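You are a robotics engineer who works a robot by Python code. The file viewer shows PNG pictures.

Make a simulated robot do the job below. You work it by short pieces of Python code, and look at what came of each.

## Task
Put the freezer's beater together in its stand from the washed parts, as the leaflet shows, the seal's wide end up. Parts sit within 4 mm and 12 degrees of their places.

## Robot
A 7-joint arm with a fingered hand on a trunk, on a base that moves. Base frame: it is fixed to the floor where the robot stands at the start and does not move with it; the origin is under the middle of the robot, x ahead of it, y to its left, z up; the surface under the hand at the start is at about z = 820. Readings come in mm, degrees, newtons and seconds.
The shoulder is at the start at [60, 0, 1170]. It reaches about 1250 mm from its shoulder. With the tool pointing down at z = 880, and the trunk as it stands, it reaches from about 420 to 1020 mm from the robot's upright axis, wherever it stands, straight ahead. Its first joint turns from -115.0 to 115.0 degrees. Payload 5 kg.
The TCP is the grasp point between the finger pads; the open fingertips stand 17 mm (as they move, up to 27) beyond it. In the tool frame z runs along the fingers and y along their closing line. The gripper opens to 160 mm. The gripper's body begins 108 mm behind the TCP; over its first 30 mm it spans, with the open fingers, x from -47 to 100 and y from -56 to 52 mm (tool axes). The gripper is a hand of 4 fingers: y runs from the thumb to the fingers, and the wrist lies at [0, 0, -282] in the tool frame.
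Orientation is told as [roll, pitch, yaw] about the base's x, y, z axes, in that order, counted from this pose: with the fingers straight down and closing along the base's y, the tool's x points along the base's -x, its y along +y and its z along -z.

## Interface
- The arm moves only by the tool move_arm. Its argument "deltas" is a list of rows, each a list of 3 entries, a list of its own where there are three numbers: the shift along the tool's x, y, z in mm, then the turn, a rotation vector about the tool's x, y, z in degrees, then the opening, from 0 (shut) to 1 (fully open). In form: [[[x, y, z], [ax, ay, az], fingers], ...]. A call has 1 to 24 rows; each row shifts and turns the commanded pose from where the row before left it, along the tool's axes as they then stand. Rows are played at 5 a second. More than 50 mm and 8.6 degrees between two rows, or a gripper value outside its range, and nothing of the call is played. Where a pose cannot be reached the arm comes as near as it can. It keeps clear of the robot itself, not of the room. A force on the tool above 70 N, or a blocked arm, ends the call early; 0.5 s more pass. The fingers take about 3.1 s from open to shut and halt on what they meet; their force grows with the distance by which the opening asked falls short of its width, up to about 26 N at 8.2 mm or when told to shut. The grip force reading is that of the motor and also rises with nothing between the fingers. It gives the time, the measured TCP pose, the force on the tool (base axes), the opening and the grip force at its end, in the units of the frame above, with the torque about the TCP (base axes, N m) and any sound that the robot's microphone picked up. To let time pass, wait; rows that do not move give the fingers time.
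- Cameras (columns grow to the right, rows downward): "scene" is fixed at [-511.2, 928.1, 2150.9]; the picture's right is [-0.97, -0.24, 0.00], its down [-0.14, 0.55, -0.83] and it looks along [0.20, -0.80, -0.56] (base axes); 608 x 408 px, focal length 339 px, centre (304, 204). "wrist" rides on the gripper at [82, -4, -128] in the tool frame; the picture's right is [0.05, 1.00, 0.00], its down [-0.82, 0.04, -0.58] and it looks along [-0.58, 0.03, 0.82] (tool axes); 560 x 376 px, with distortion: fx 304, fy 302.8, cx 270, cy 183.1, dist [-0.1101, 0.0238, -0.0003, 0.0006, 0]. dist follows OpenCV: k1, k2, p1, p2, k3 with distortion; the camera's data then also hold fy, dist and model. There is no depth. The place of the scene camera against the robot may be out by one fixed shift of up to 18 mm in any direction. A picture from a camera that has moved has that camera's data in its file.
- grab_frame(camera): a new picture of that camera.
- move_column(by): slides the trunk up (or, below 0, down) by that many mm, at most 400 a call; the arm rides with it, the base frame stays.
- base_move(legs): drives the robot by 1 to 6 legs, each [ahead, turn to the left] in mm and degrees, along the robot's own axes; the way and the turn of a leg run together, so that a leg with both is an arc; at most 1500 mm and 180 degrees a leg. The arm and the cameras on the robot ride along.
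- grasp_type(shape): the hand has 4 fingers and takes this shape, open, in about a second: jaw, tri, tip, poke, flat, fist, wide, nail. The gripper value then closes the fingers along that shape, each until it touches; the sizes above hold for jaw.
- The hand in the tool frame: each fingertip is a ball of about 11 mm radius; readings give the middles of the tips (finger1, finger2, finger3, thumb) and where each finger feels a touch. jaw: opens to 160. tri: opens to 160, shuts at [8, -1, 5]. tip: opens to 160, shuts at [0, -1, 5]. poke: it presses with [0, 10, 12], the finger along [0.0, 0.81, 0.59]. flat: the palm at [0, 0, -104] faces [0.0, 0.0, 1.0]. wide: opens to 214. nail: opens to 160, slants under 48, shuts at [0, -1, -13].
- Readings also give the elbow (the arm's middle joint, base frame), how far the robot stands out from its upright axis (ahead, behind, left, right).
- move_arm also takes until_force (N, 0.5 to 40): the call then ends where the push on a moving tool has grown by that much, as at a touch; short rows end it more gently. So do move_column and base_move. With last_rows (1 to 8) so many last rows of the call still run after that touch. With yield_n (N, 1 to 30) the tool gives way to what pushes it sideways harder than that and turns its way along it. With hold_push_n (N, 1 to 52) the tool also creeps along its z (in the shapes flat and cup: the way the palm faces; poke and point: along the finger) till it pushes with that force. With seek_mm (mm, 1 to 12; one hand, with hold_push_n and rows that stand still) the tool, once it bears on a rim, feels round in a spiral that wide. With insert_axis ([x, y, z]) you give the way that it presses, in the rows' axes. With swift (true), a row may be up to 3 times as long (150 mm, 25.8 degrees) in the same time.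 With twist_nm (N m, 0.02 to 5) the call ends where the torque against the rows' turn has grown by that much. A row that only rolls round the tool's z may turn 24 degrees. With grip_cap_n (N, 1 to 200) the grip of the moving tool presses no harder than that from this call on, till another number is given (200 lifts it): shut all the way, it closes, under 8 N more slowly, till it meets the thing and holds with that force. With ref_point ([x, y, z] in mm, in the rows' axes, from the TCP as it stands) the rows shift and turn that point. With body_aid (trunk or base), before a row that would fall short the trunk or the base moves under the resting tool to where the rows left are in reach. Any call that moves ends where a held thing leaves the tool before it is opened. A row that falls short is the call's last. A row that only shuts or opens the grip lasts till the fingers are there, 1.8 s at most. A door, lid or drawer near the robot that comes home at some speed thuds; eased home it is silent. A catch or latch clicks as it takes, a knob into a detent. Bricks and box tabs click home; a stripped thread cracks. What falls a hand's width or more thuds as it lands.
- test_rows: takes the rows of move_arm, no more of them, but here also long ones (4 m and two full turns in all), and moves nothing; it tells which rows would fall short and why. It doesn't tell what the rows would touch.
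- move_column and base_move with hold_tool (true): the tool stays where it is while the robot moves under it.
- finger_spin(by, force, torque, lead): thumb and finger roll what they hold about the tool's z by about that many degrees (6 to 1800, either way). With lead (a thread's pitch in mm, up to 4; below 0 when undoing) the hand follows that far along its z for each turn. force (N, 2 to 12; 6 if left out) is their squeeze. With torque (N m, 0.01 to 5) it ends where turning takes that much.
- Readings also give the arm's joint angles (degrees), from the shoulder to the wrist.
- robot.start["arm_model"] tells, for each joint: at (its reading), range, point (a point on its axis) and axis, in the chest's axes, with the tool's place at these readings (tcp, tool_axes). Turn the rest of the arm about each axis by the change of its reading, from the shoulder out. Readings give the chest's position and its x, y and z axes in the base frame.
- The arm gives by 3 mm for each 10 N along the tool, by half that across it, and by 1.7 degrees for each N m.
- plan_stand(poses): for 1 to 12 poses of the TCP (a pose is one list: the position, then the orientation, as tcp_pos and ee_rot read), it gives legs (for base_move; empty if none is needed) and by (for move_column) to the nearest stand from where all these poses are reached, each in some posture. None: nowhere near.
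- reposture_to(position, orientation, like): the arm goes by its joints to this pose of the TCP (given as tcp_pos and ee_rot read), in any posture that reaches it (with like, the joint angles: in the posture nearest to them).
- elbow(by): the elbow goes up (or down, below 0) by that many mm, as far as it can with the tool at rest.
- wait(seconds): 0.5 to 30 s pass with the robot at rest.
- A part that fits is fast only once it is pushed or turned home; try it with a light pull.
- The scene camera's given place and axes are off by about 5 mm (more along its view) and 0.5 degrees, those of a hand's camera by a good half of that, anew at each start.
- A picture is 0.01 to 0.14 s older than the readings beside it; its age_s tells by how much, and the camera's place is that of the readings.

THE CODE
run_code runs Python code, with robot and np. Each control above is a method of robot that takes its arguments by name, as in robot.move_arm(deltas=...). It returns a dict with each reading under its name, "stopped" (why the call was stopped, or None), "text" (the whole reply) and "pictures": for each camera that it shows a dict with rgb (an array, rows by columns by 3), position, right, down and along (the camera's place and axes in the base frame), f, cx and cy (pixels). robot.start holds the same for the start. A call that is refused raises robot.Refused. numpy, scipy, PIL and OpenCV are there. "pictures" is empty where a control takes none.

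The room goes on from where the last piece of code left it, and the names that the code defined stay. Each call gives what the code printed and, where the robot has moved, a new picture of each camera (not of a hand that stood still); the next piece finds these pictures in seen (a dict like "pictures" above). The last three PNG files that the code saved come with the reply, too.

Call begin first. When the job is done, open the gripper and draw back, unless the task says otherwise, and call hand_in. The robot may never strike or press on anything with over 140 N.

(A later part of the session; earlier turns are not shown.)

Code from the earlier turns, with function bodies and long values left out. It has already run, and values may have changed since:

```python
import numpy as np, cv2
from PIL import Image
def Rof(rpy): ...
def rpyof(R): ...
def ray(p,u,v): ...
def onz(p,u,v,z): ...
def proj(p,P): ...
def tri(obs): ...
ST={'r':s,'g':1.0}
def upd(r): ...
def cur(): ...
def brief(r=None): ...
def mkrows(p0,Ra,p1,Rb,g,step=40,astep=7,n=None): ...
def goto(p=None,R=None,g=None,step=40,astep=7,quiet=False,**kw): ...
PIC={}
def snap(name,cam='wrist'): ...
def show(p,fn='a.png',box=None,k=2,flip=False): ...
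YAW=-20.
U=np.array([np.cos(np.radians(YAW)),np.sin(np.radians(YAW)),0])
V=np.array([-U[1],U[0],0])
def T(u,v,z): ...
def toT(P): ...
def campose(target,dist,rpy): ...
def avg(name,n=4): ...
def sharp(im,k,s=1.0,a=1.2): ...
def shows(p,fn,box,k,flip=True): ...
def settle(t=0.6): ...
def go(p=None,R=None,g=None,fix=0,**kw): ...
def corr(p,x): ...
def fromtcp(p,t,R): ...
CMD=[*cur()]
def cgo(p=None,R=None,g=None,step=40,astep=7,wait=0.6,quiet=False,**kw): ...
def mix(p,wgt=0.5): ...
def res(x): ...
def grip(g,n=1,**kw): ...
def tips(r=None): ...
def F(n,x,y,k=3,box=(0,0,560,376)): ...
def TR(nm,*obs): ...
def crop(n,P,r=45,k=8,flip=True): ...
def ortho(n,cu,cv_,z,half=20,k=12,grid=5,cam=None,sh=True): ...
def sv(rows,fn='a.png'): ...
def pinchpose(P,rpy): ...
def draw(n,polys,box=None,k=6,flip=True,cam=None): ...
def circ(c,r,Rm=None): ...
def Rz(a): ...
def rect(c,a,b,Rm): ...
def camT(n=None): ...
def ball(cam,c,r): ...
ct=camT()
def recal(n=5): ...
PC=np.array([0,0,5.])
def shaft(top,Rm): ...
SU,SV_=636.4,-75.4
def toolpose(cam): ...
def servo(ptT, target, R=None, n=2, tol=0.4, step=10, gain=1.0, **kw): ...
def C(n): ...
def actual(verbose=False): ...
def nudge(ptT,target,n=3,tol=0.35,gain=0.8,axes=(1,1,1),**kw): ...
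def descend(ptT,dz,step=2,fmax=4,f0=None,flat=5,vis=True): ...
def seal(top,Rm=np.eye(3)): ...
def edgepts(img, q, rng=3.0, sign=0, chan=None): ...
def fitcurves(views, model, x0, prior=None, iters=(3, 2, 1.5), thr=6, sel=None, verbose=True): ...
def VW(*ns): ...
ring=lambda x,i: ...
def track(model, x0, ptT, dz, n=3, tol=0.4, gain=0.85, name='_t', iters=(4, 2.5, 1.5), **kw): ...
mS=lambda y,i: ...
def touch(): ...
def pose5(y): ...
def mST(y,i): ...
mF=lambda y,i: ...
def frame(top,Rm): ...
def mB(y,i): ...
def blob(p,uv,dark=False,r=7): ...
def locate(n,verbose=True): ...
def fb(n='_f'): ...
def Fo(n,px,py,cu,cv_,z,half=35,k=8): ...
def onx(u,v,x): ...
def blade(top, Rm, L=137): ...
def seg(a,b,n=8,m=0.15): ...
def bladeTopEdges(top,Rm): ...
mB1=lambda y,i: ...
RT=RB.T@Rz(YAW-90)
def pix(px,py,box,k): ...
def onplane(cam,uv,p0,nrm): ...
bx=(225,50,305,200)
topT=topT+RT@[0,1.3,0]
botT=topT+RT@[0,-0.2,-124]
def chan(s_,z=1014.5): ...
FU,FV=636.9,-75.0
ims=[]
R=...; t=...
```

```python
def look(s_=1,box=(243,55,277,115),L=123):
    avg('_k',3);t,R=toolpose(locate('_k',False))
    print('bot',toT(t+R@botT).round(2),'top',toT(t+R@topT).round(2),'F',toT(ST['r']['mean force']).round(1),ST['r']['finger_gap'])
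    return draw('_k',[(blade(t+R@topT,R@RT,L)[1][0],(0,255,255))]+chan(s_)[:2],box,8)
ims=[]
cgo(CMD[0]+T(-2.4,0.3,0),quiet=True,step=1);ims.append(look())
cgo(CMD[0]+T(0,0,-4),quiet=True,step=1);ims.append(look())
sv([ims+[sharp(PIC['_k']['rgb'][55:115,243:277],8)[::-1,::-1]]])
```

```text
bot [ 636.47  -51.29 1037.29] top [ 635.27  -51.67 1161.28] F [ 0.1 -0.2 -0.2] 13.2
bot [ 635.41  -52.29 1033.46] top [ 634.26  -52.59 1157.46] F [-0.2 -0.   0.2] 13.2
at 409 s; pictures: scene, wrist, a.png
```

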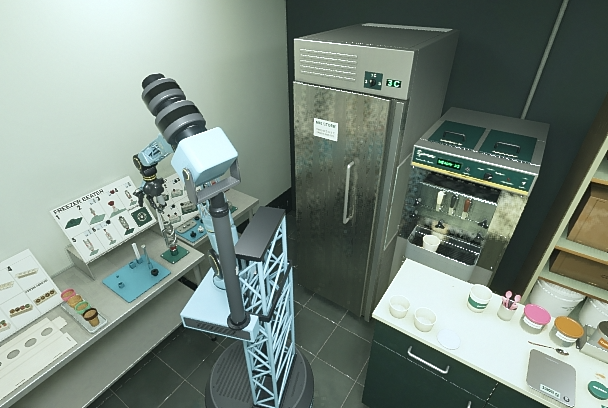

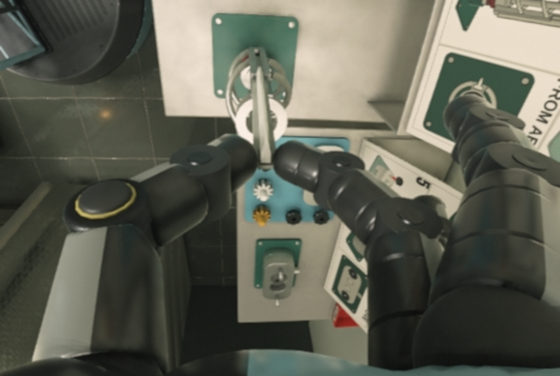

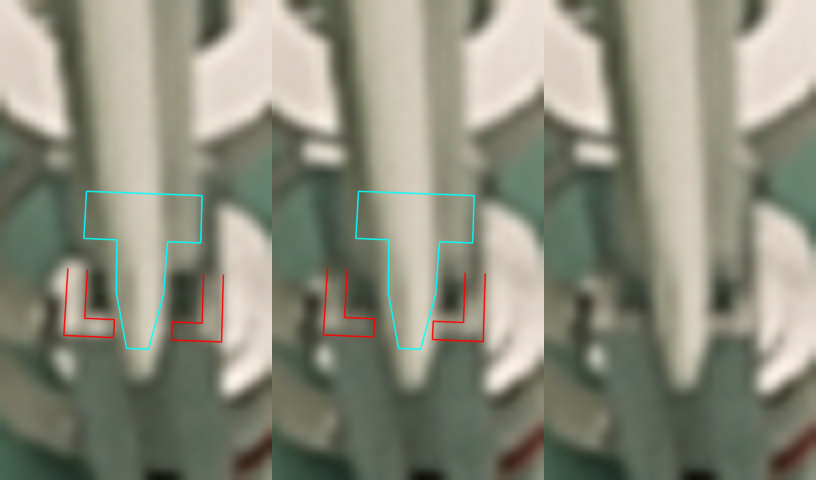

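```python
def state():
    avg('_k',2);t,R=toolpose(locate('_k',False));return toT(t+R@botT),toT(t+R@topT)
def slide(s_,n,dz=2,vt=None,fmax=2.0,gain=0.5,every=3,L=123):
    ims=[]
    for i in range(n):
        B,Tp=state()
        eu=FU-B[0];ev=(FV+s_*24.0 if vt is None else vt)-Tp[1]
        cgo(CMD[0]+T(np.clip(gain*eu,-1,1),np.clip(gain*ev,-1,1),-dz),quiet=True,step=1.5,wait=0.5)
        im=look(s_,L=L)
        stop=ST['r']['mean force'][2]>fmax or ST['r']['stopped']
        if i%every==every-1 or stop: ims.append(im)
        if stop: break
    if ims: sv([ims[-6:]])
cgo(CMD[0]+T(0.9,0.8,0),quiet=True,step=1);look()
slide(1,12,every=2)
```

```text
bot [ 636.54  -51.01 1034.21] top [ 635.45  -51.32 1158.2 ] F [-0.1  0.2 -0.1] 13.2
bot [ 636.64  -50.94 1032.09] top [ 635.52  -51.18 1156.08] F [-0.2  0.1 -0.2] 13.2
bot [ 636.87  -50.96 1029.53] top [ 635.81  -51.2  1153.52] F [ 0.1 -0.2  0.1] 13.2
bot [ 636.73  -50.85 1028.29] top [ 635.55  -51.08 1152.29] F [ 0.1  0.4 -0.3] 13.2
bot [ 636.76  -51.16 1025.19] top [ 635.52  -51.45 1149.18] F [-0.1  0.1 -0.5] 13.2
bot [ 637.68  -51.82 1024.09] top [ 636.58  -52.09 1148.09] F [ 0.2 -0.1 -0.1] 13.2
bot [ 636.8   -50.02 1021.34] top [ 635.56  -50.22 1145.34] F [ 0.2  0.1 -0.3] 13.2
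bot [ 636.89  -49.72 1020.72] top [ 635.63  -49.83 1144.71] F [ 0.2 -0.2 -0.2] 13.2
bot [ 636.9   -51.55 1017.64] top [ 635.69  -51.79 1141.63] F [ 0.1  0.1 -0.1] 13.2
bot [ 636.45  -50.56 1015.75] top [ 635.23  -50.68 1139.75] F [-0.2  0.  -0.5] 13.2
bot [ 637.1   -50.42 1013.92] top [ 635.78  -50.66 1137.91] F [ 0.4  0.6 -0.1] 12.7
bot [ 636.7   -50.98 1012.43] top [ 635.57  -51.19 1136.42] F [-0.3  0.2 -0. ] 12.6
bot [ 637.25  -51.74 1009.57] top [ 636.05  -51.89 1133.56] F [ 0.4 -0.1 -0.6] 12.6
at 424 s; pictures: scene, wrist, a.png
```

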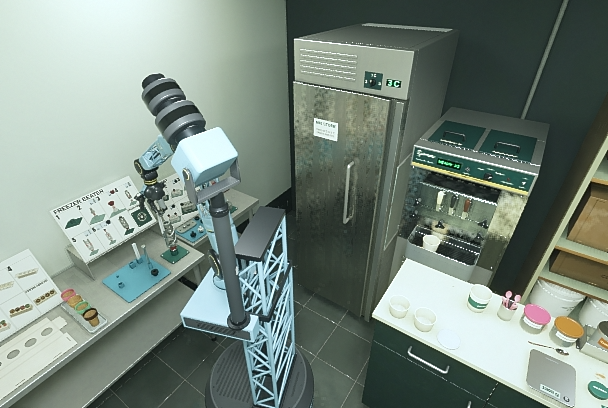

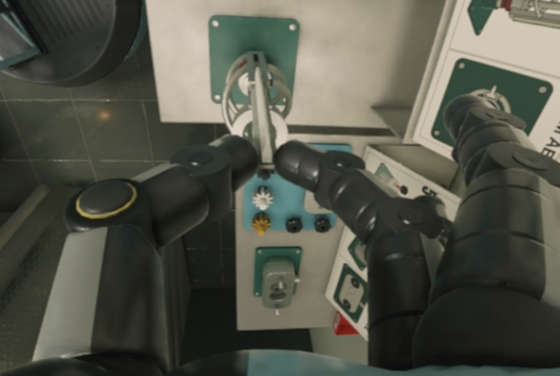

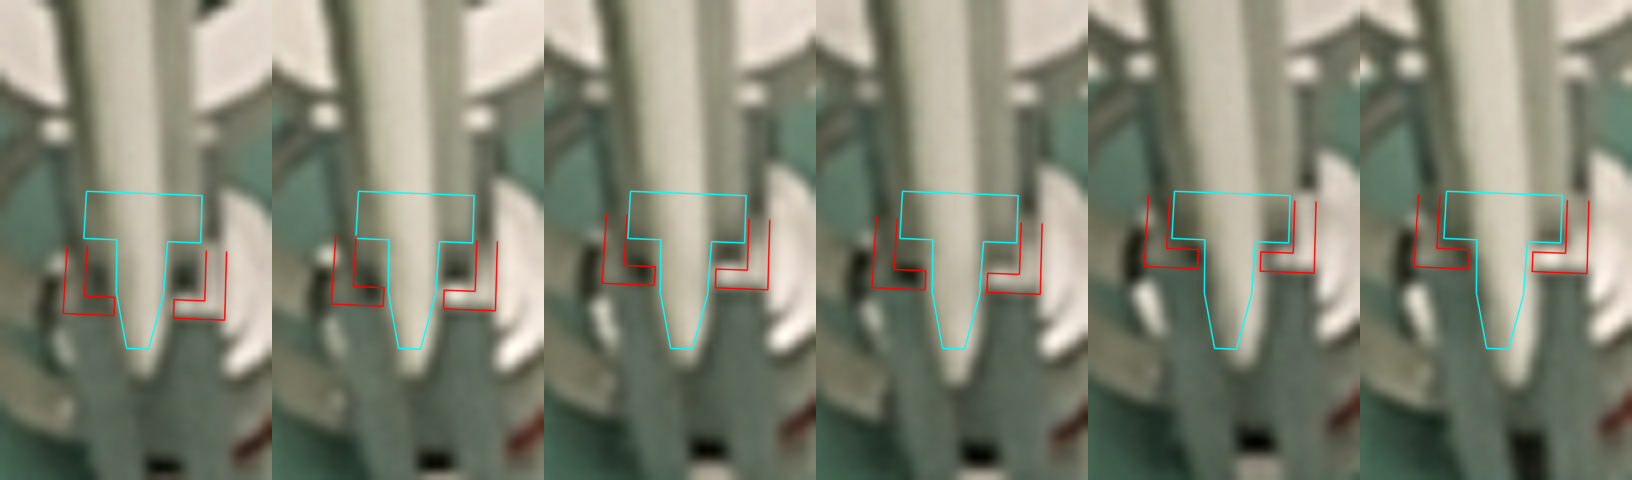

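```python
avg('k3',6);locate('k3');tips()
sv([[sharp(PIC[n]['rgb'][40:185,225:305],8)[::-1,::-1] for n in('k2','k3')]])
```

```text
screws [0, 2, 3] [ 0.51 -0.11 -0.3   0.04  0.1   0.04] 0.14
gap 12.6 gf 14.0 [[30.4, 94.1, 4.4], [0.1, 12.9, 5.3], [-30.3, 95.1, 4.7], [-0.2, -15.8, 2.7]] [('touch', [None, [-0.2, 4.6, 4.0], None, [0.0, -7.2, 4.1]])]
at 424 s; pictures: a.png
```

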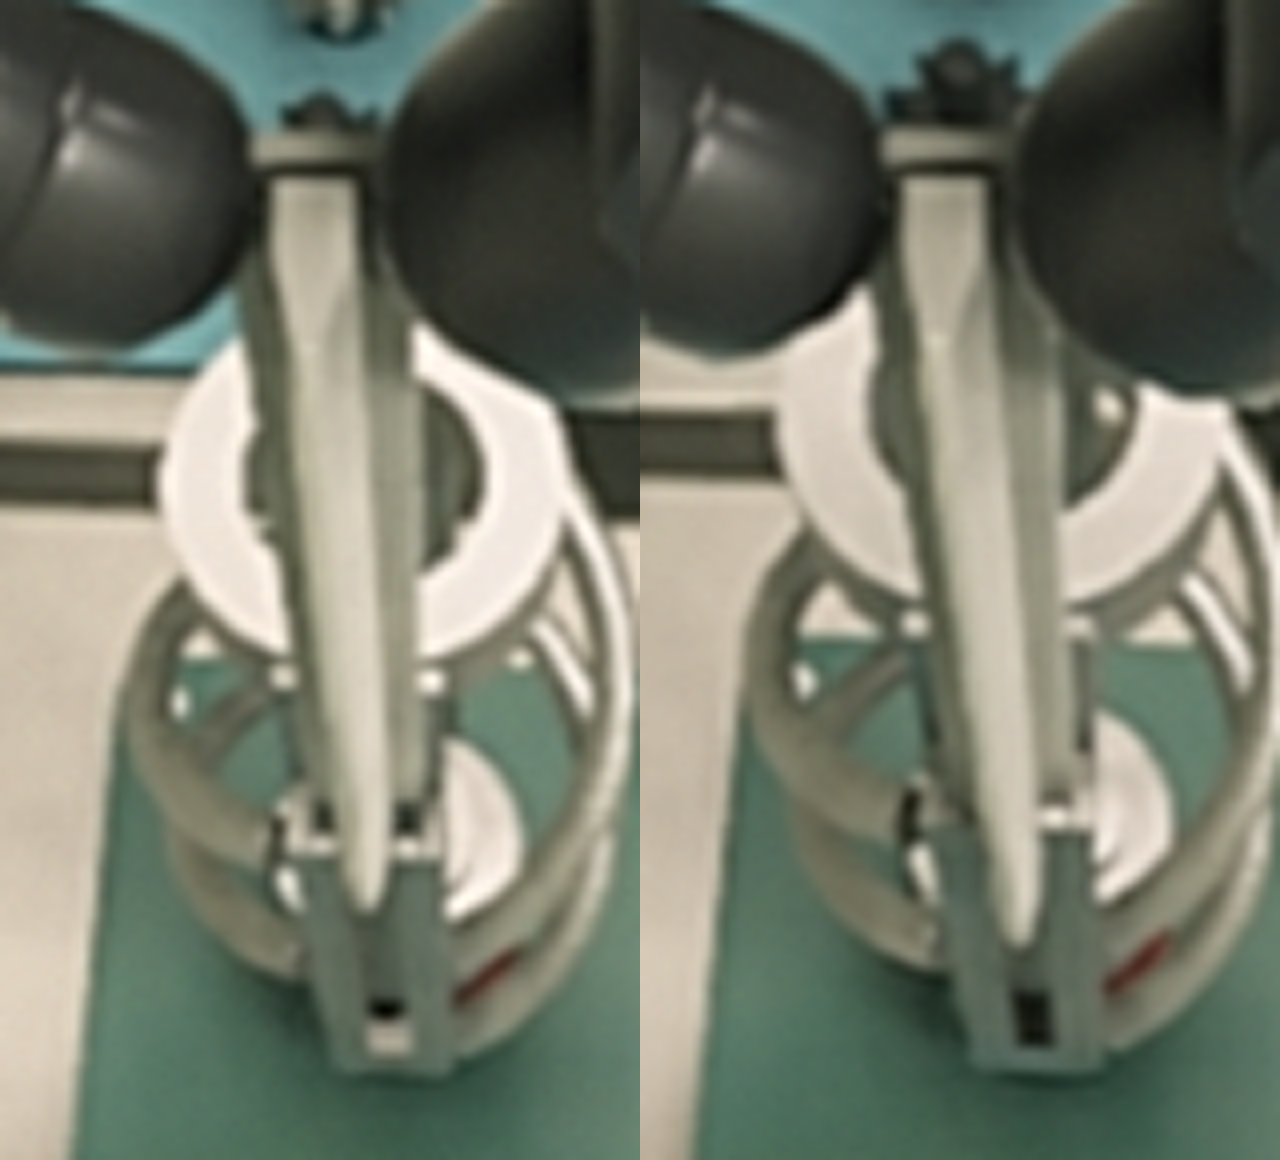

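```python
topT=topT+RT@[0,-0.6,0]
def slide2(s_,zend,dz=5,fmax=2.0,gain=0.5):
    for i in range(40):
        B,Tp=state()
        if Tp[2]<zend+0.7: break
        cgo(CMD[0]+T(np.clip(gain*(FU-Tp[0]),-1,1),np.clip(gain*(FV+s_*25.0-Tp[1]),-1,1),-min(dz,Tp[2]-zend)),quiet=True,step=1.5,wait=0.5,until_force=3)
        f=ST['r'].get('mean force',ST['r']['contact_force'])
        print('top',Tp.round(1),'F',toT(f).round(1),ST['r']['finger_gap'])
        if f[2]>fmax or ST['r']['stopped']: break
slide2(1,1110,3)
avg('k4');shows(PIC['k4'],'a.png',(215,30,315,185),7)
```

```text
top [ 636.6  -51.9 1133.6] F [-0.6  0.2  0.2] 11.8
top [ 637.4  -50.6 1130.5] F [-0.1 -0.2 -0.2] 11.8
top [ 636.9  -50.  1127.5] F [ 0.3 -0.1 -0.8] 11.8
top [ 636.2  -49.5 1125.8] F [-0.1  0.1 -0.1] 11.8
top [ 637.6  -49.4 1122.2] F [ 0.2 -0.3 -0.2] 11.8
top [ 637.1  -50.1 1119.3] F [ 0.  -0.  -0.1] 11.8
top [ 635.8  -49.4 1116. ] F [ 0.3 -0.   0.1] 11.8
top [ 636.2  -49.5 1112.4] F [-0.1  0.   0.1] 11.8
at 436 s; pictures: scene, wrist, a.png
```

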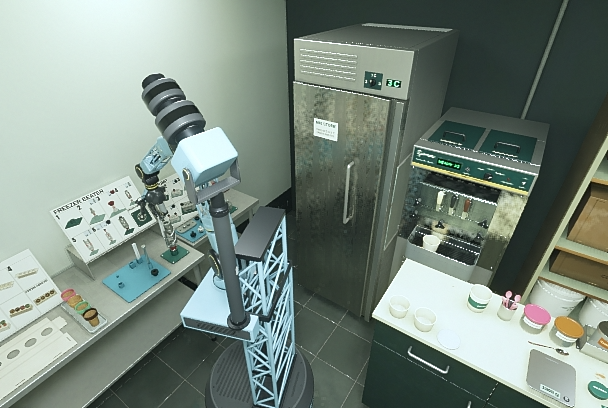

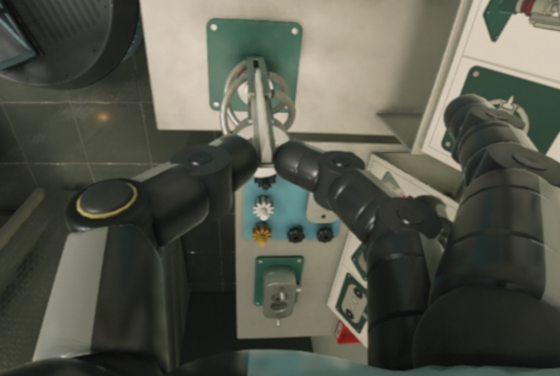

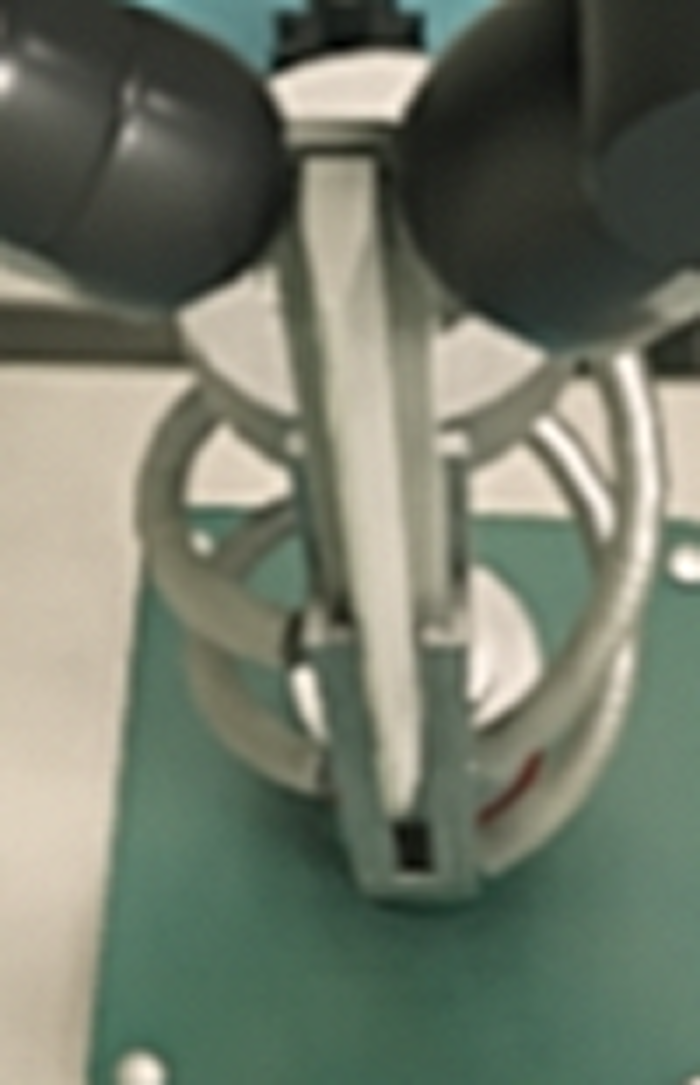

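```python
slide2(1,1069,5,fmax=1.2)
avg('k5')
r=grip(0.1,4);print([l for l in r['text'].split('\n') if 'sound' in l or 'left' in l]);r=grip(0.2,2);settle();touch()
avg('k6')
cgo(CMD[0]+[0,0,30],step=5);avg('k7');locate('k7')
sv([[sharp(PIC[n]['rgb'][30:200,215:315],6)[::-1,::-1] for n in('k5','k6','k7')]])
```

```text
top [ 636.9  -50.9 1109.7] F [ 0.3  0.1 -0.3] 11.8
top [ 636.3  -49.6 1105.4] F [-0.2  0.5 -0.2] 11.8
top [ 636.8  -51.7 1099.9] F [ 0.2  0.  -0.4] 11.8
top [ 636.8  -50.  1093.8] F [-0.2  0.3 -0.4] 11.8
top [ 636.4  -49.6 1089.8] F [ 0.1 -0.  -0.2] 11.8
top [ 637.7  -50.  1085.3] F [-0.1  0.4  0.2] 11.8
top [ 636.5  -49.6 1079.9] F [-0.1  0.3 -0. ] 11.0
top [ 637.   -51.5 1074.1] F [-0.1 -0.3  0. ] 11.0
['trunk travel left (down, up): [-524.0, 466.0]']
gap 33.3 gf 0.0 touch None F [-0.09, 0.12, 0.07]
at [ 636.2  -50.7 1097.2] [3.7, 0.2, -109.7] err [-2.4  0.3  0.5] [ 0.12 -0.26  0.3 ] F [0.07, -0.16, -0.15] gap 33.3 gf 0.1
screws [0, 2, 3] [ 0.7  -0.18 -0.3   0.05  0.12  0.08] 0.15
at 455 s; pictures: scene, wrist, a.png
```

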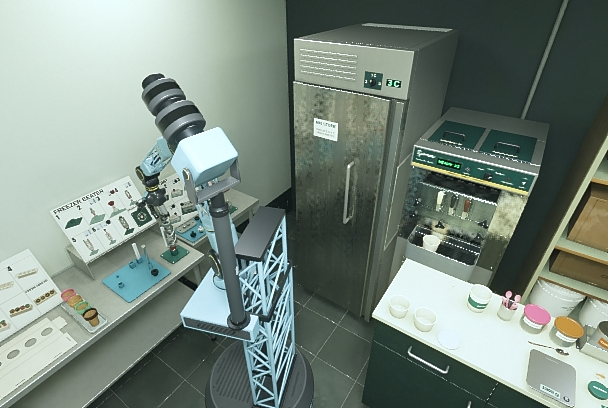

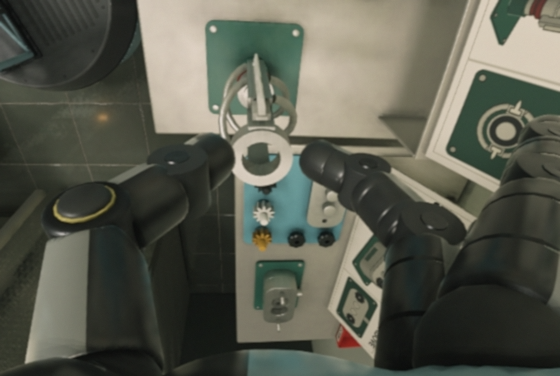

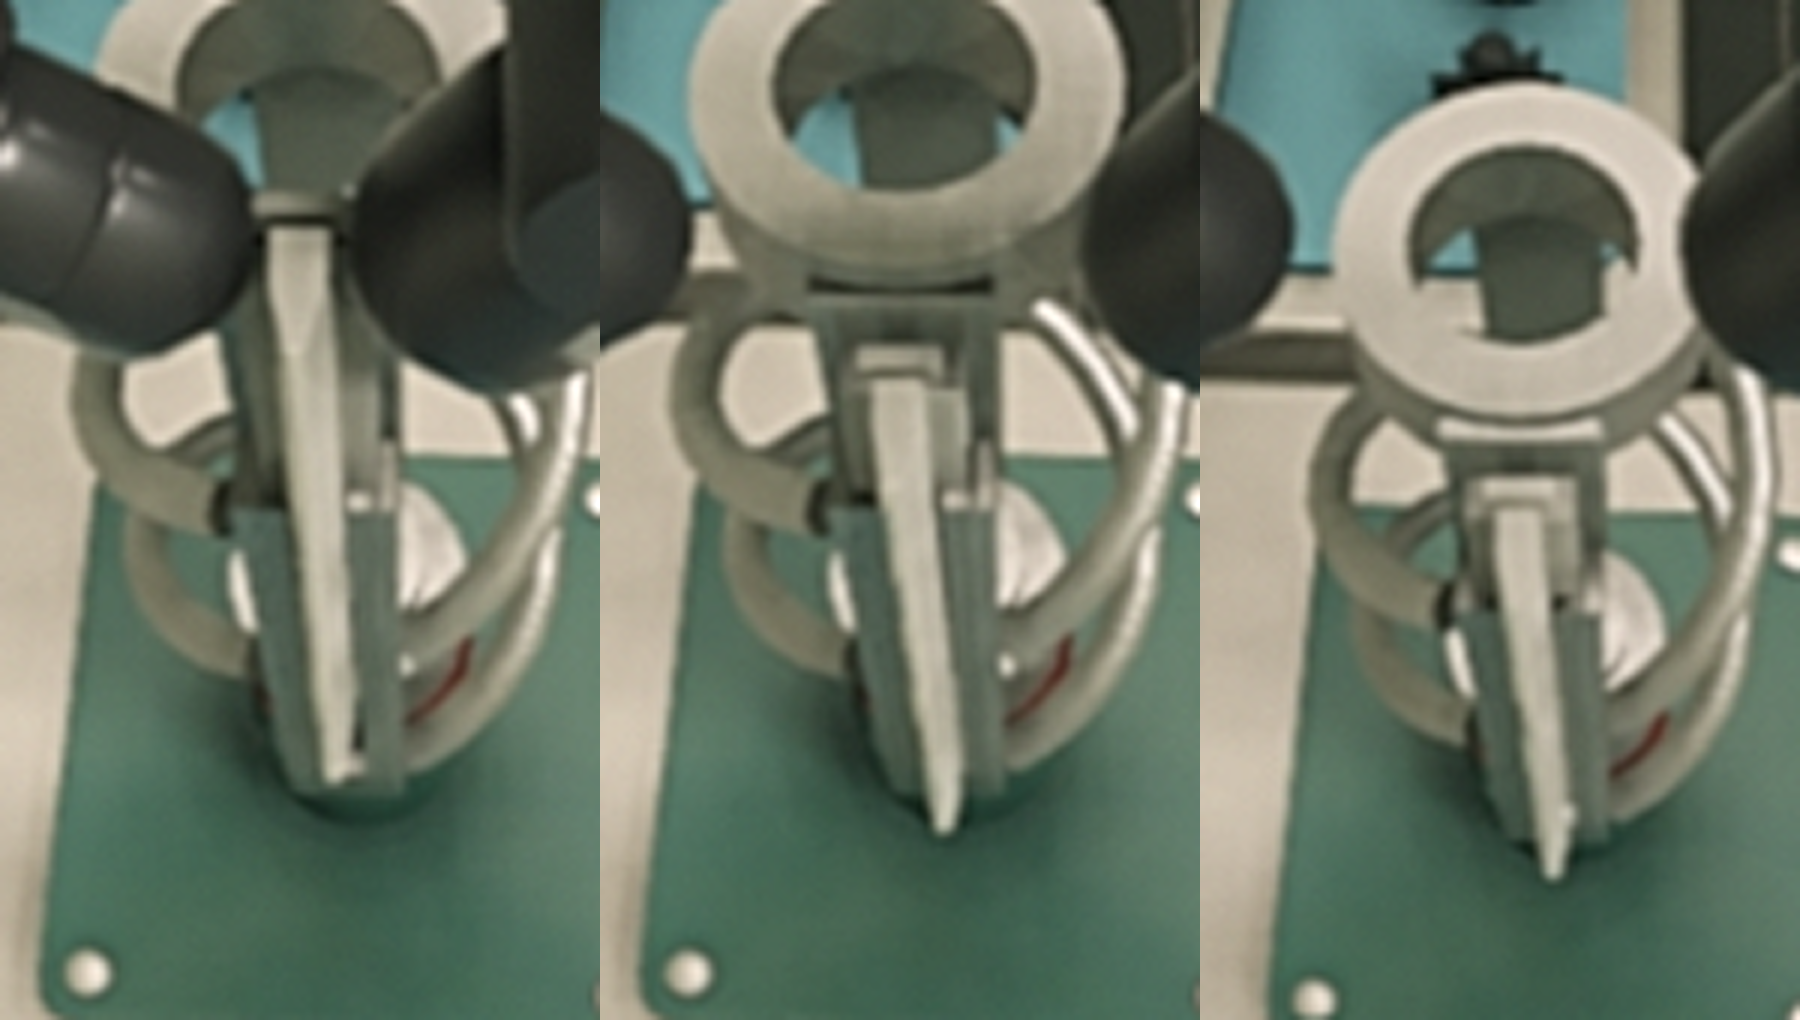

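```python
cgo(CMD[0]*[1,1,0]+[0,0,1120],g=0.15,quiet=True)
cgo(T(700,40,1120),[3.5,0,-20],astep=6,quiet=True)
cgo(T(737.3,73.7,1100),[3.5,0,70],astep=6)
cgo(T(737.3,73.7,1020),step=10,until_force=2)
def bladeTopEdges(top,Rm):
    ex,ey,ez=Rm.T;P=lambda a,b,c=0.7:top+a*ex+b*ey-c*ez
    return [seg(P(-2.5,6,3.2),P(2.5,6,3.2),5,.25),seg(P(-2.5,-6,3.2),P(2.5,-6,3.2),5,.25),seg(P(2.5,2.4),P(8,2.2),5),seg(P(2.5,-2.4),P(8,-2.2),5),seg(P(2.5,6,3.2),P(2.5,2.6,3.2),3,.3),seg(P(2.5,-6,3.2),P(2.5,-2.6,3.2),3,.3),seg(P(13.4,1),P(13.4,-1),5,.3)]
mB2=lambda y,i:bladeTopEdges(T(y[0],y[1],965),Rz(YAW+90))
x=track(mB2,[737.3,73.7],PC,990,n=1,until_force=2,iters=(2.5,2,1.5))
im=draw('_t',blade(T(x[0],x[1],965),Rz(YAW+90),123)+[(P,(255,0,0)) for P in mB2(x,0)],(200,30,340,180),7)
Image.fromarray(im).save('a.png')
```

```text
at [ 735.7   74.  1101.5] [3.3, -0.4, 70.1] err [-1.4  0.8  1.5] [ 0.31 -0.32  0.1 ] F [-0.11, 0.38, -0.27] gap 23.8 gf 0.0
at [ 735.1   74.1 1022. ] [3.5, -0.4, 70.1] err [-1.9  1.1  2. ] [ 0.38 -0.14  0.1 ] F [0.25, 0.13, 0.03] gap 23.8 gf 0.0
  part [737.43  74.06] left [  3.43   0.18 -26.77] F [0.25, 0.13, 0.03]
  part [736.61  73.83] left [-1.63  0.92  2.78] F [-0.12, 0.21, -0.13]
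at 470 s; pictures: scene, wrist, a.png
```

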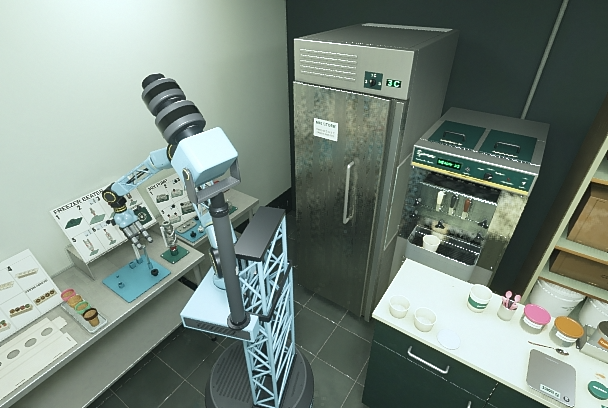

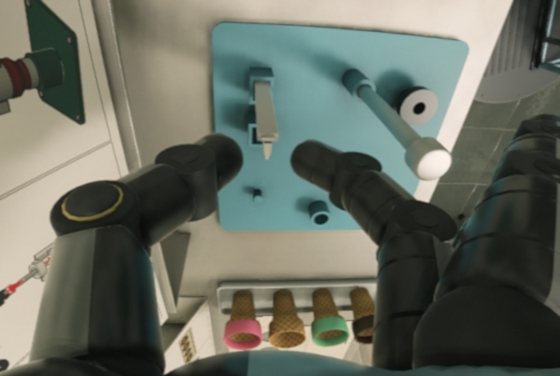

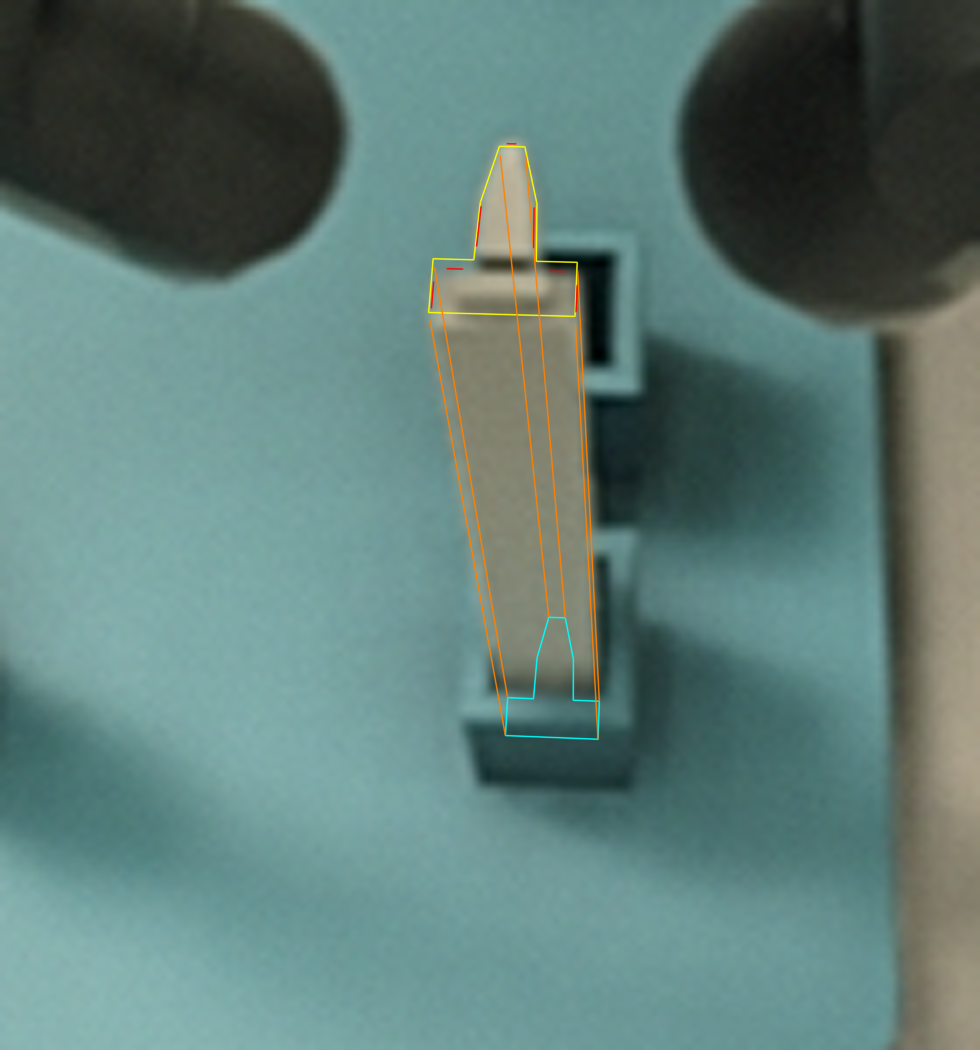

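```python
x=track(mB2,x,PC,954.5,n=4,until_force=1.5,gain=0.55,iters=(2.5,2,1.5));touch()
im=draw('_t',blade(T(x[0],x[1],965),Rz(YAW+90),123)[:2],(200,50,340,200),7)
Image.fromarray(im).save('a.png')
```

```text
part [736.6   73.82] left [ -1.65   0.92 -32.72] F [-0.12, 0.21, -0.13]
  part [736.54  74.94] left [-0.47 -1.71 -2.14] F [0.04, -0.08, 0.15]
  part [736.99  73.38] left [ 0.28 -2.28  0.94] F [-0.04, -0.15, -0.16]
  part [736.89  73.17] left [ 0.42 -0.67  0.79] F [-0.12, 0.4, -0.17]
  part [737.32  73.18] left [-0.32  0.45 -0.46] F [-0.31, -0.15, 0.03]
gap 23.8 gf 0.0 touch None F [-0.31, -0.15, 0.03]
at 476 s; pictures: scene, wrist, a.png
```

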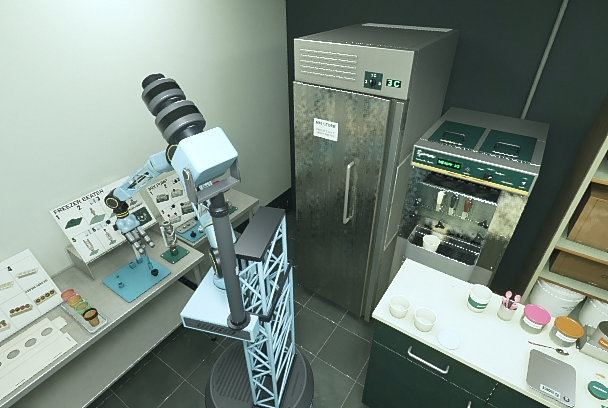

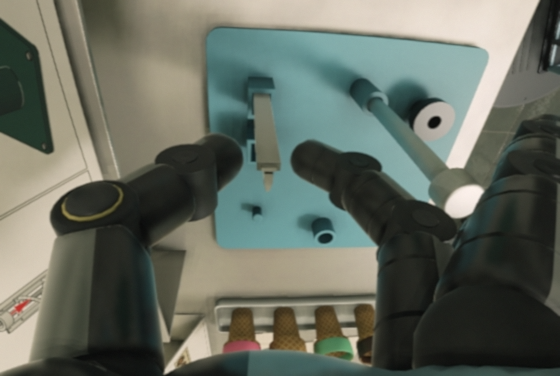

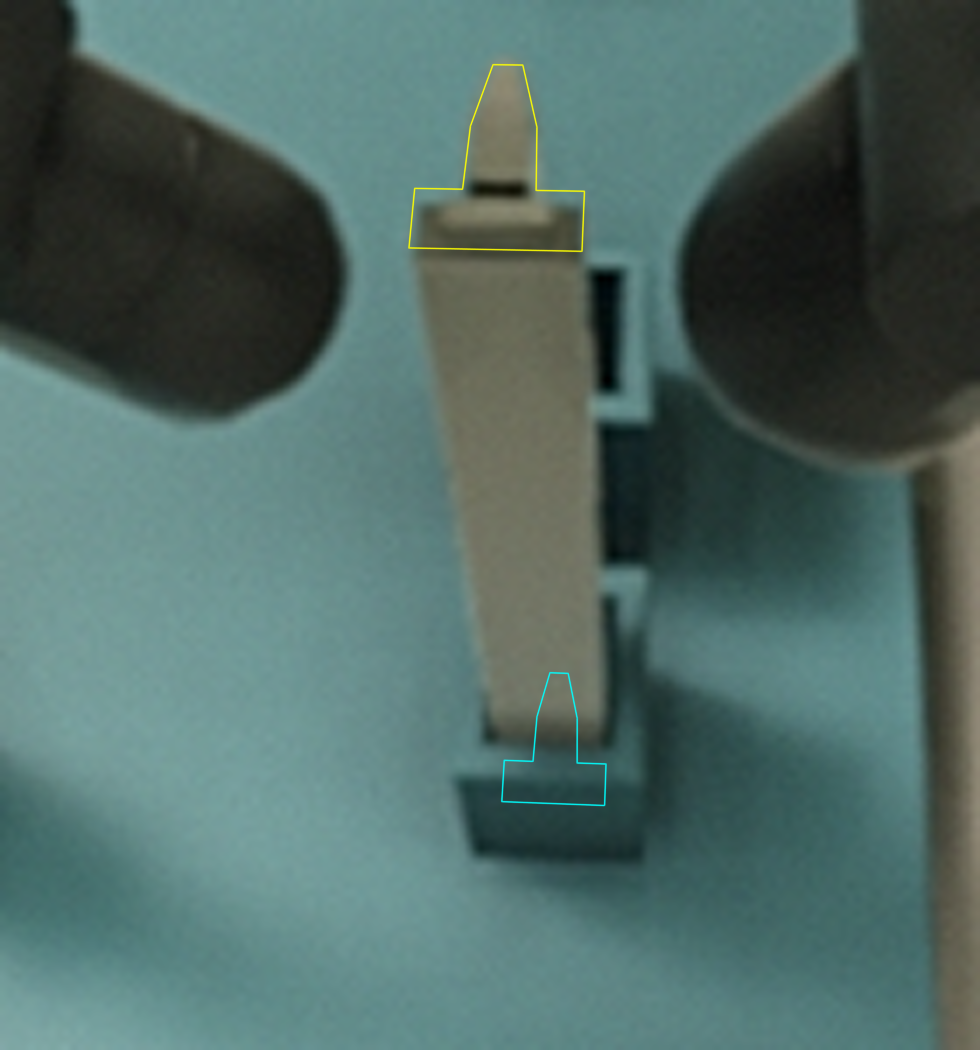

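```python
avg('d5'); tB,RB=toolpose(C('d5'))
grip(0.1,2); grip(0.0,5,grip_cap_n=14); settle(); touch(); tips(); avg('d6')
cgo(CMD[0]+[0,0,40],step=3,until_force=3); touch(); avg('d7')
cgo(CMD[0]+[0,0,100],step=10); touch(); avg('d9')
topT=RB.T@(T(x[0],x[1],965)-tB); RT=RB.T@Rz(YAW+90);print(topT)
sv([[draw(n,blade(topT,RT,130)[:2],(225,50,305,200),6,cam=ct) for n in('d5','d6','d7','d9')]])
```

```text
gap 7.1 gf 14.1 touch [None, [0.1, 5.7, 5.5], None, [-0.7, -6.0, 4.8]] F [-0.23, -0.33, -0.15]
gap 7.1 gf 14.1 [[29.6, 98.1, 3.5], [0.3, 12.7, 5.6], [-30.6, 101.5, 1.4], [-0.3, -16.1, 4.3]] [('touch', [None, [0.1, 5.7, 5.5], None, [-0.7, -6.0, 4.8]])]
at [ 737.6   72.2 1000. ] [3.4, -0.4, 70.1] err [-1.5  0.5 -0.3] [ 0.34 -0.23  0.1 ] F [-0.18, -0.37, -0.22] gap 7.0 gf 14.2
gap 7.0 gf 14.2 touch [None, [0.5, 5.5, 6.2], None, [0.2, -6.9, 4.5]] F [-0.18, -0.37, -0.22]
at [ 737.6   72.4 1102.2] [3.4, -0.4, 70.1] err [-1.4  0.7  1.9] [ 0.34 -0.23  0.1 ] F [0.31, 0.09, -0.01] gap 7.0 gf 13.5
gap 7.0 gf 13.5 touch [None, [0.5, 5.9, 5.7], None, [0.1, -6.2, 3.6]] F [0.31, 0.09, -0.01]
[-0.52411113  0.92084202 -4.99584305]
at 487 s; pictures: scene, wrist, a.png
```

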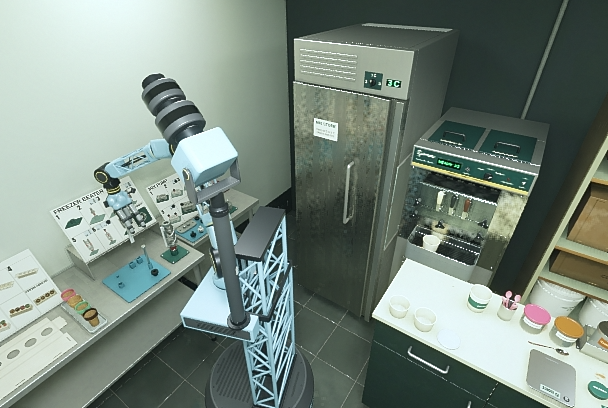

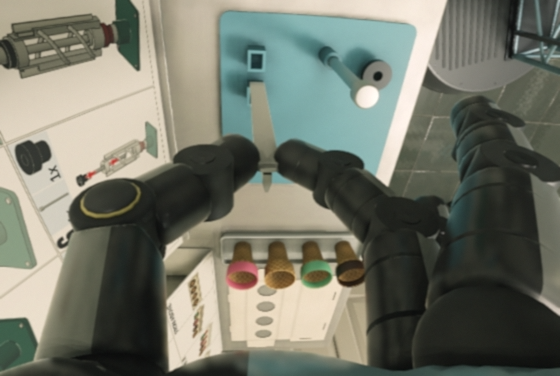

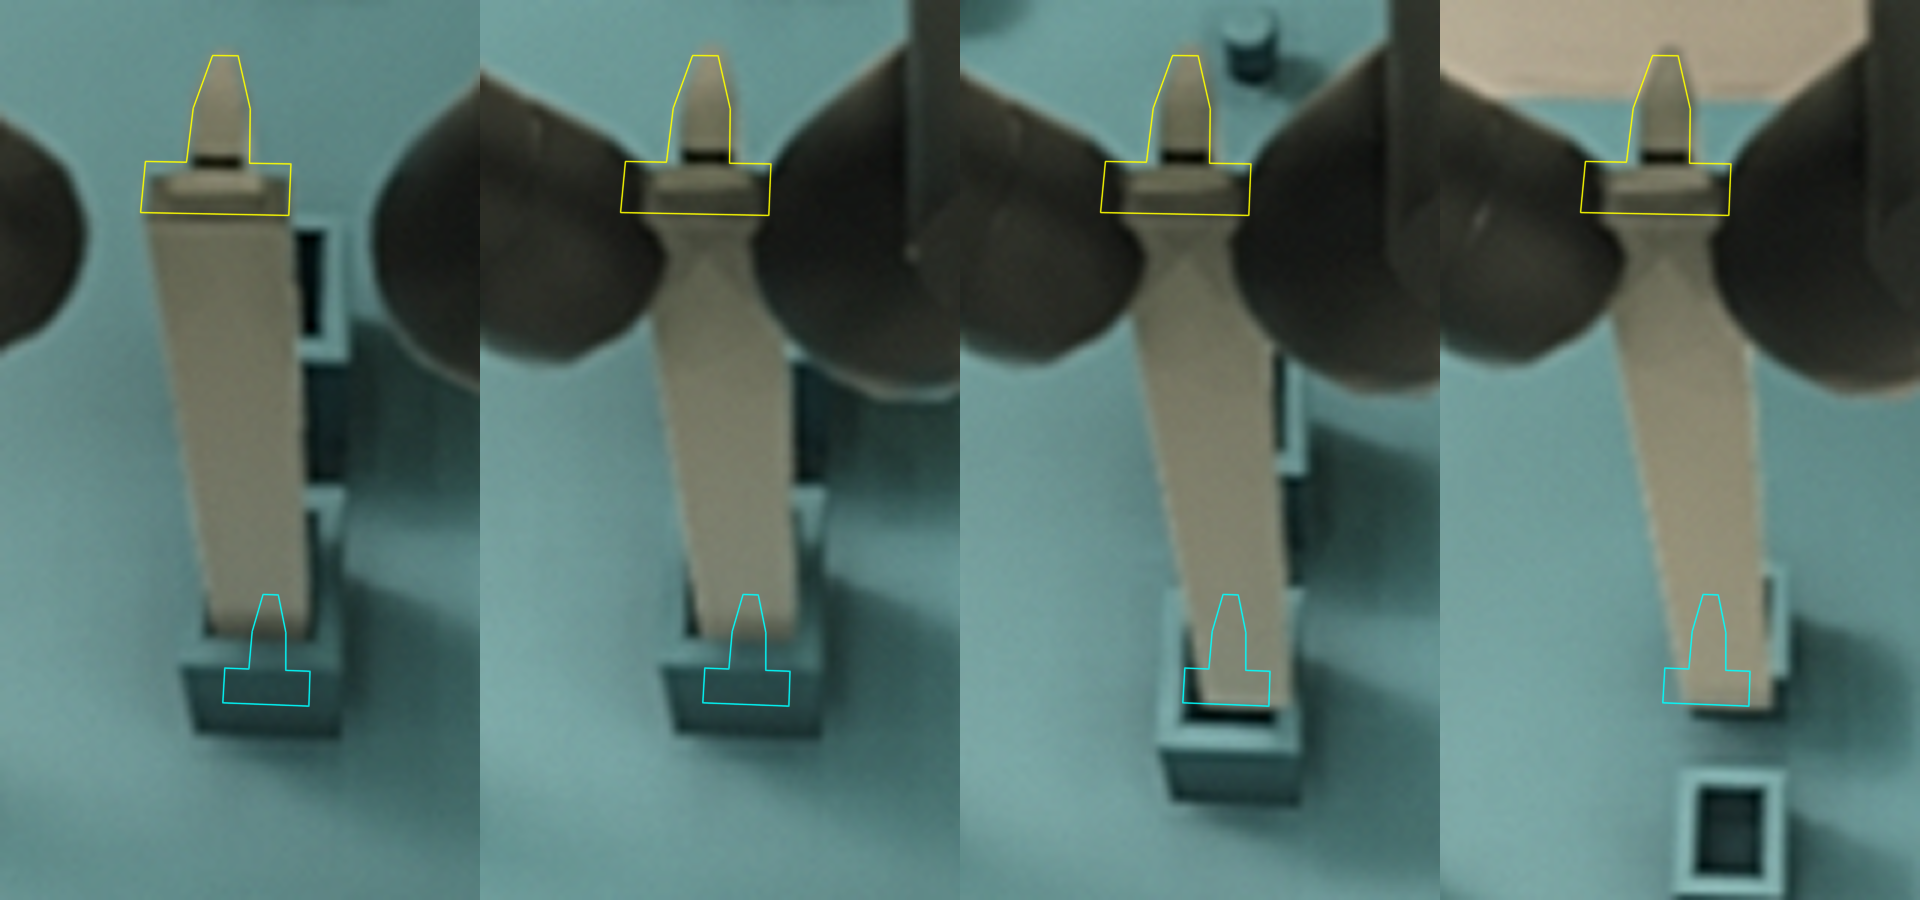

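```python
topT0,RT0=topT.copy(),RT.copy()
def bpose(y):
    # y: top y shift, bottom y shift, bottom x shift (blade axes)
    tp=topT0+RT0@[0,y[0],0];bt=topT0+RT0@[y[2],y[1],-130];ez=(tp-bt)/np.linalg.norm(tp-bt)
    ex=RT0[:,0]-ez*(RT0[:,0]@ez);ex/=np.linalg.norm(ex);return tp,bt,np.c_[ex,np.cross(ez,ex),ez]
def mBl(y,i,lo=128):
    tp,bt,Rm=bpose(y);P=lambda a,b,c:tp+Rm@[a,b,-c]
    return [seg(P(-2.5,6,35),P(-2.5,6,lo),30,0.02),seg(P(-2.5,-6,35),P(-2.5,-6,lo),30,0.02),seg(P(-2.5,6,130),P(-2.5,-6,130),8,0.2)]
yb=fitcurves([(PIC['d9']['rgb'],ct)],mBl,[-0.5,-3,0],iters=(2.5,2,1.5))
cgo(CMD[0]*[1,1,0]+[0,0,1220],step=15,quiet=True)
cgo(T(SU+20,SV_+30,1220),[3.5,0,-20],astep=6,step=20,quiet=True)
cgo(T(SU,FV-31,1220),[3.5,0,-110],astep=6,step=20);touch()
avg('e1');locate('e1');yb=fitcurves([(PIC['e1']['rgb'],ct)],mBl,yb,iters=(2.5,2,1.5))
topT,botT,RT=bpose(yb);t,R=toolpose(C('e1'));print(toT(t+R@topT),toT(t+R@botT))
sv([[draw(n,[(P,(255,0,0)) for P in mBl(yb,0)],(225,20,305,200),6,cam=ct) for n in('d9','e1')]])
```

```text
fit [-1.47 -2.74 -0.41] n 67 med 0.34
at [ 635.2 -104.4 1220.6] [3.8, 0.1, -109.8] err [-0.6  1.9  0.6] [-0.01 -0.32  0.2 ] F [-0.01, -0.06, -0.13] gap 7.1 gf 13.7
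gap 7.1 gf 13.7 touch [None, [-0.1, 6.3, 4.9], None, [0.3, -5.6, 3.8]] F [-0.01, -0.06, -0.13]
screws [2] [ 0.36 -0.5  -0.17  0.14  0.08  0.06] 0.11
fit [-1.33 -3.1  -0.34] n 65 med 0.2
[ 633.81528389 -105.05392015 1224.53998239] [ 633.16380176 -103.26689311 1094.54140237]
at 498 s; pictures: scene, wrist, a.png
```

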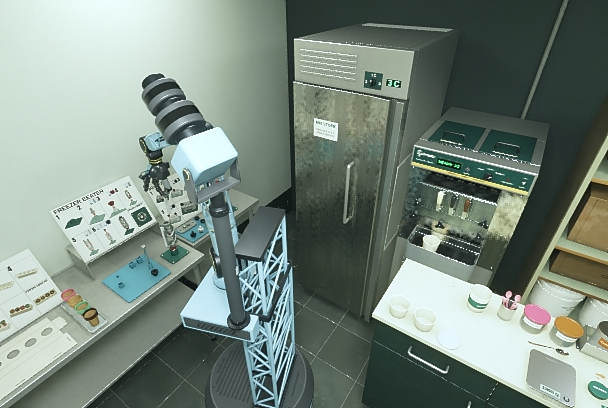

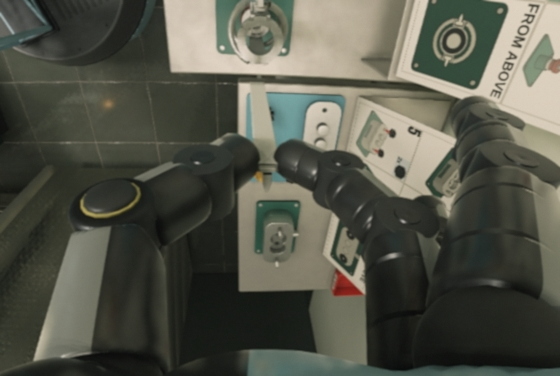

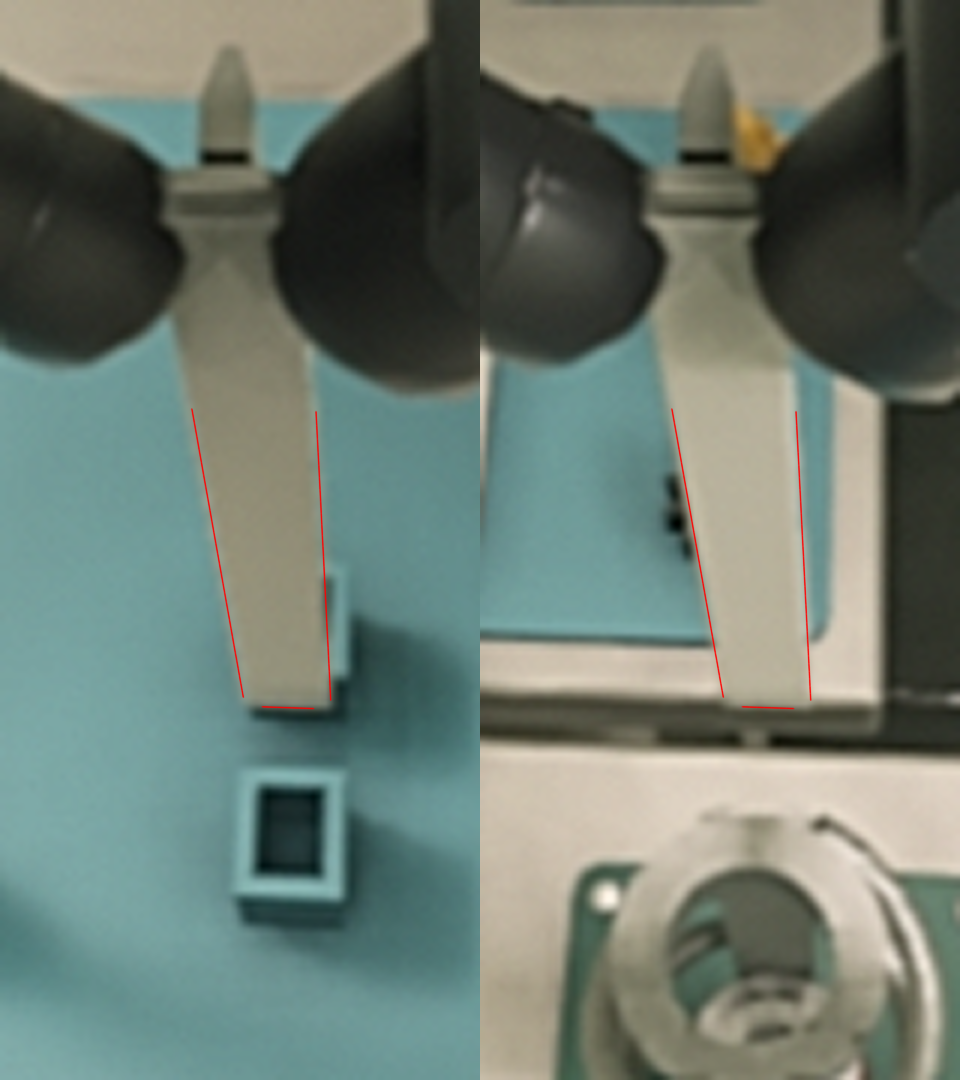

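```python
RING=[FU,FV]
def state2(name='_k',fitblade=True):
    global yb,topT,botT,RT
    avg(name,2);t,R=toolpose(locate(name,False))
    rg=fitcurves(VW(name),lambda y,i:[circ(T(y[0],y[1],1049.5),21.5),circ(T(y[0],y[1],1049.5),13)],RING,verbose=False,iters=(3,2,1.5))
    if fitblade:
        zt=(t+R@topT)[2];lo=min(128,zt-1058)
        if lo>=128: yb=fitcurves([(PIC[name]['rgb'],ct)],mBl,yb,iters=(2,1.5),verbose=False,thr=4)
        elif lo>70:
            w=fitcurves([(PIC[name]['rgb'],ct)],lambda w,i:mBl([yb[0],w[0],yb[2]],i,lo)[:2],[yb[1]],iters=(2,1.5),verbose=False,thr=4);yb=np.array([yb[0],w[0],yb[2]])
        topT,botT,RT=bpose(yb)
    o=np.array([rg[0],rg[1],0]);B,Tp=toT(t+R@botT)-o,toT(t+R@topT)-o
    print('ring',rg.round(1),'bot',B.round(1),'top',Tp.round(1),'yb',yb.round(1),'F',toT(ST['r'].get('mean force',ST['r']['contact_force'])).round(1),ST['r']['finger_gap'])
    return B,Tp
B,Tp=state2()
cgo(CMD[0]+T(-B[0],-30-B[1],1062-B[2]),quiet=True,step=5,until_force=1.5);B,Tp=state2()
cgo(CMD[0]+T(-0.6*B[0],0.6*(-30-B[1]),-3),quiet=True,step=2,until_force=1.5);B,Tp=state2('e2')
cgo(CMD[0]+T(-0.5*B[0],0.5*(-30-B[1]),1030-B[2]),quiet=True,step=2,until_force=1.5);B,Tp=state2('e3')
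sv([[draw(n,[(P,(255,0,0)) for P in mBl(yb,0)],(220,20,310,200),6,cam=ct) for n in('e2','e3')]])
```

```text
ring [636.3 -75.4] bot [  -3.1  -27.8 1094.5] top [  -2.5  -29.6 1224.5] yb [-1.4 -3.1 -0.3] F [ 0.  -0.1 -0.1] 7.1
ring [636.4 -75.6] bot [  -1.1  -29.7 1061.8] top [-3.0000e-01 -3.1700e+01  1.1918e+03] yb [-1.3 -3.2 -0.5] F [ 0.1  0.2 -0.1] 7.1
ring [636.2 -75.4] bot [ 6.0000e-01 -3.0400e+01  1.0589e+03] top [   1.6  -32.3 1188.9] yb [-1.3 -3.2 -0.5] F [ 0.3 -0.2 -0.2] 7.1
ring [636.4 -75.4] bot [ 9.0000e-01 -3.0500e+01  1.0306e+03] top [   1.8  -32.4 1160.6] yb [-1.3 -3.1 -0.5] F [ 0.4 -0.3 -0. ] 7.1
at 505 s; pictures: scene, wrist, a.png
```

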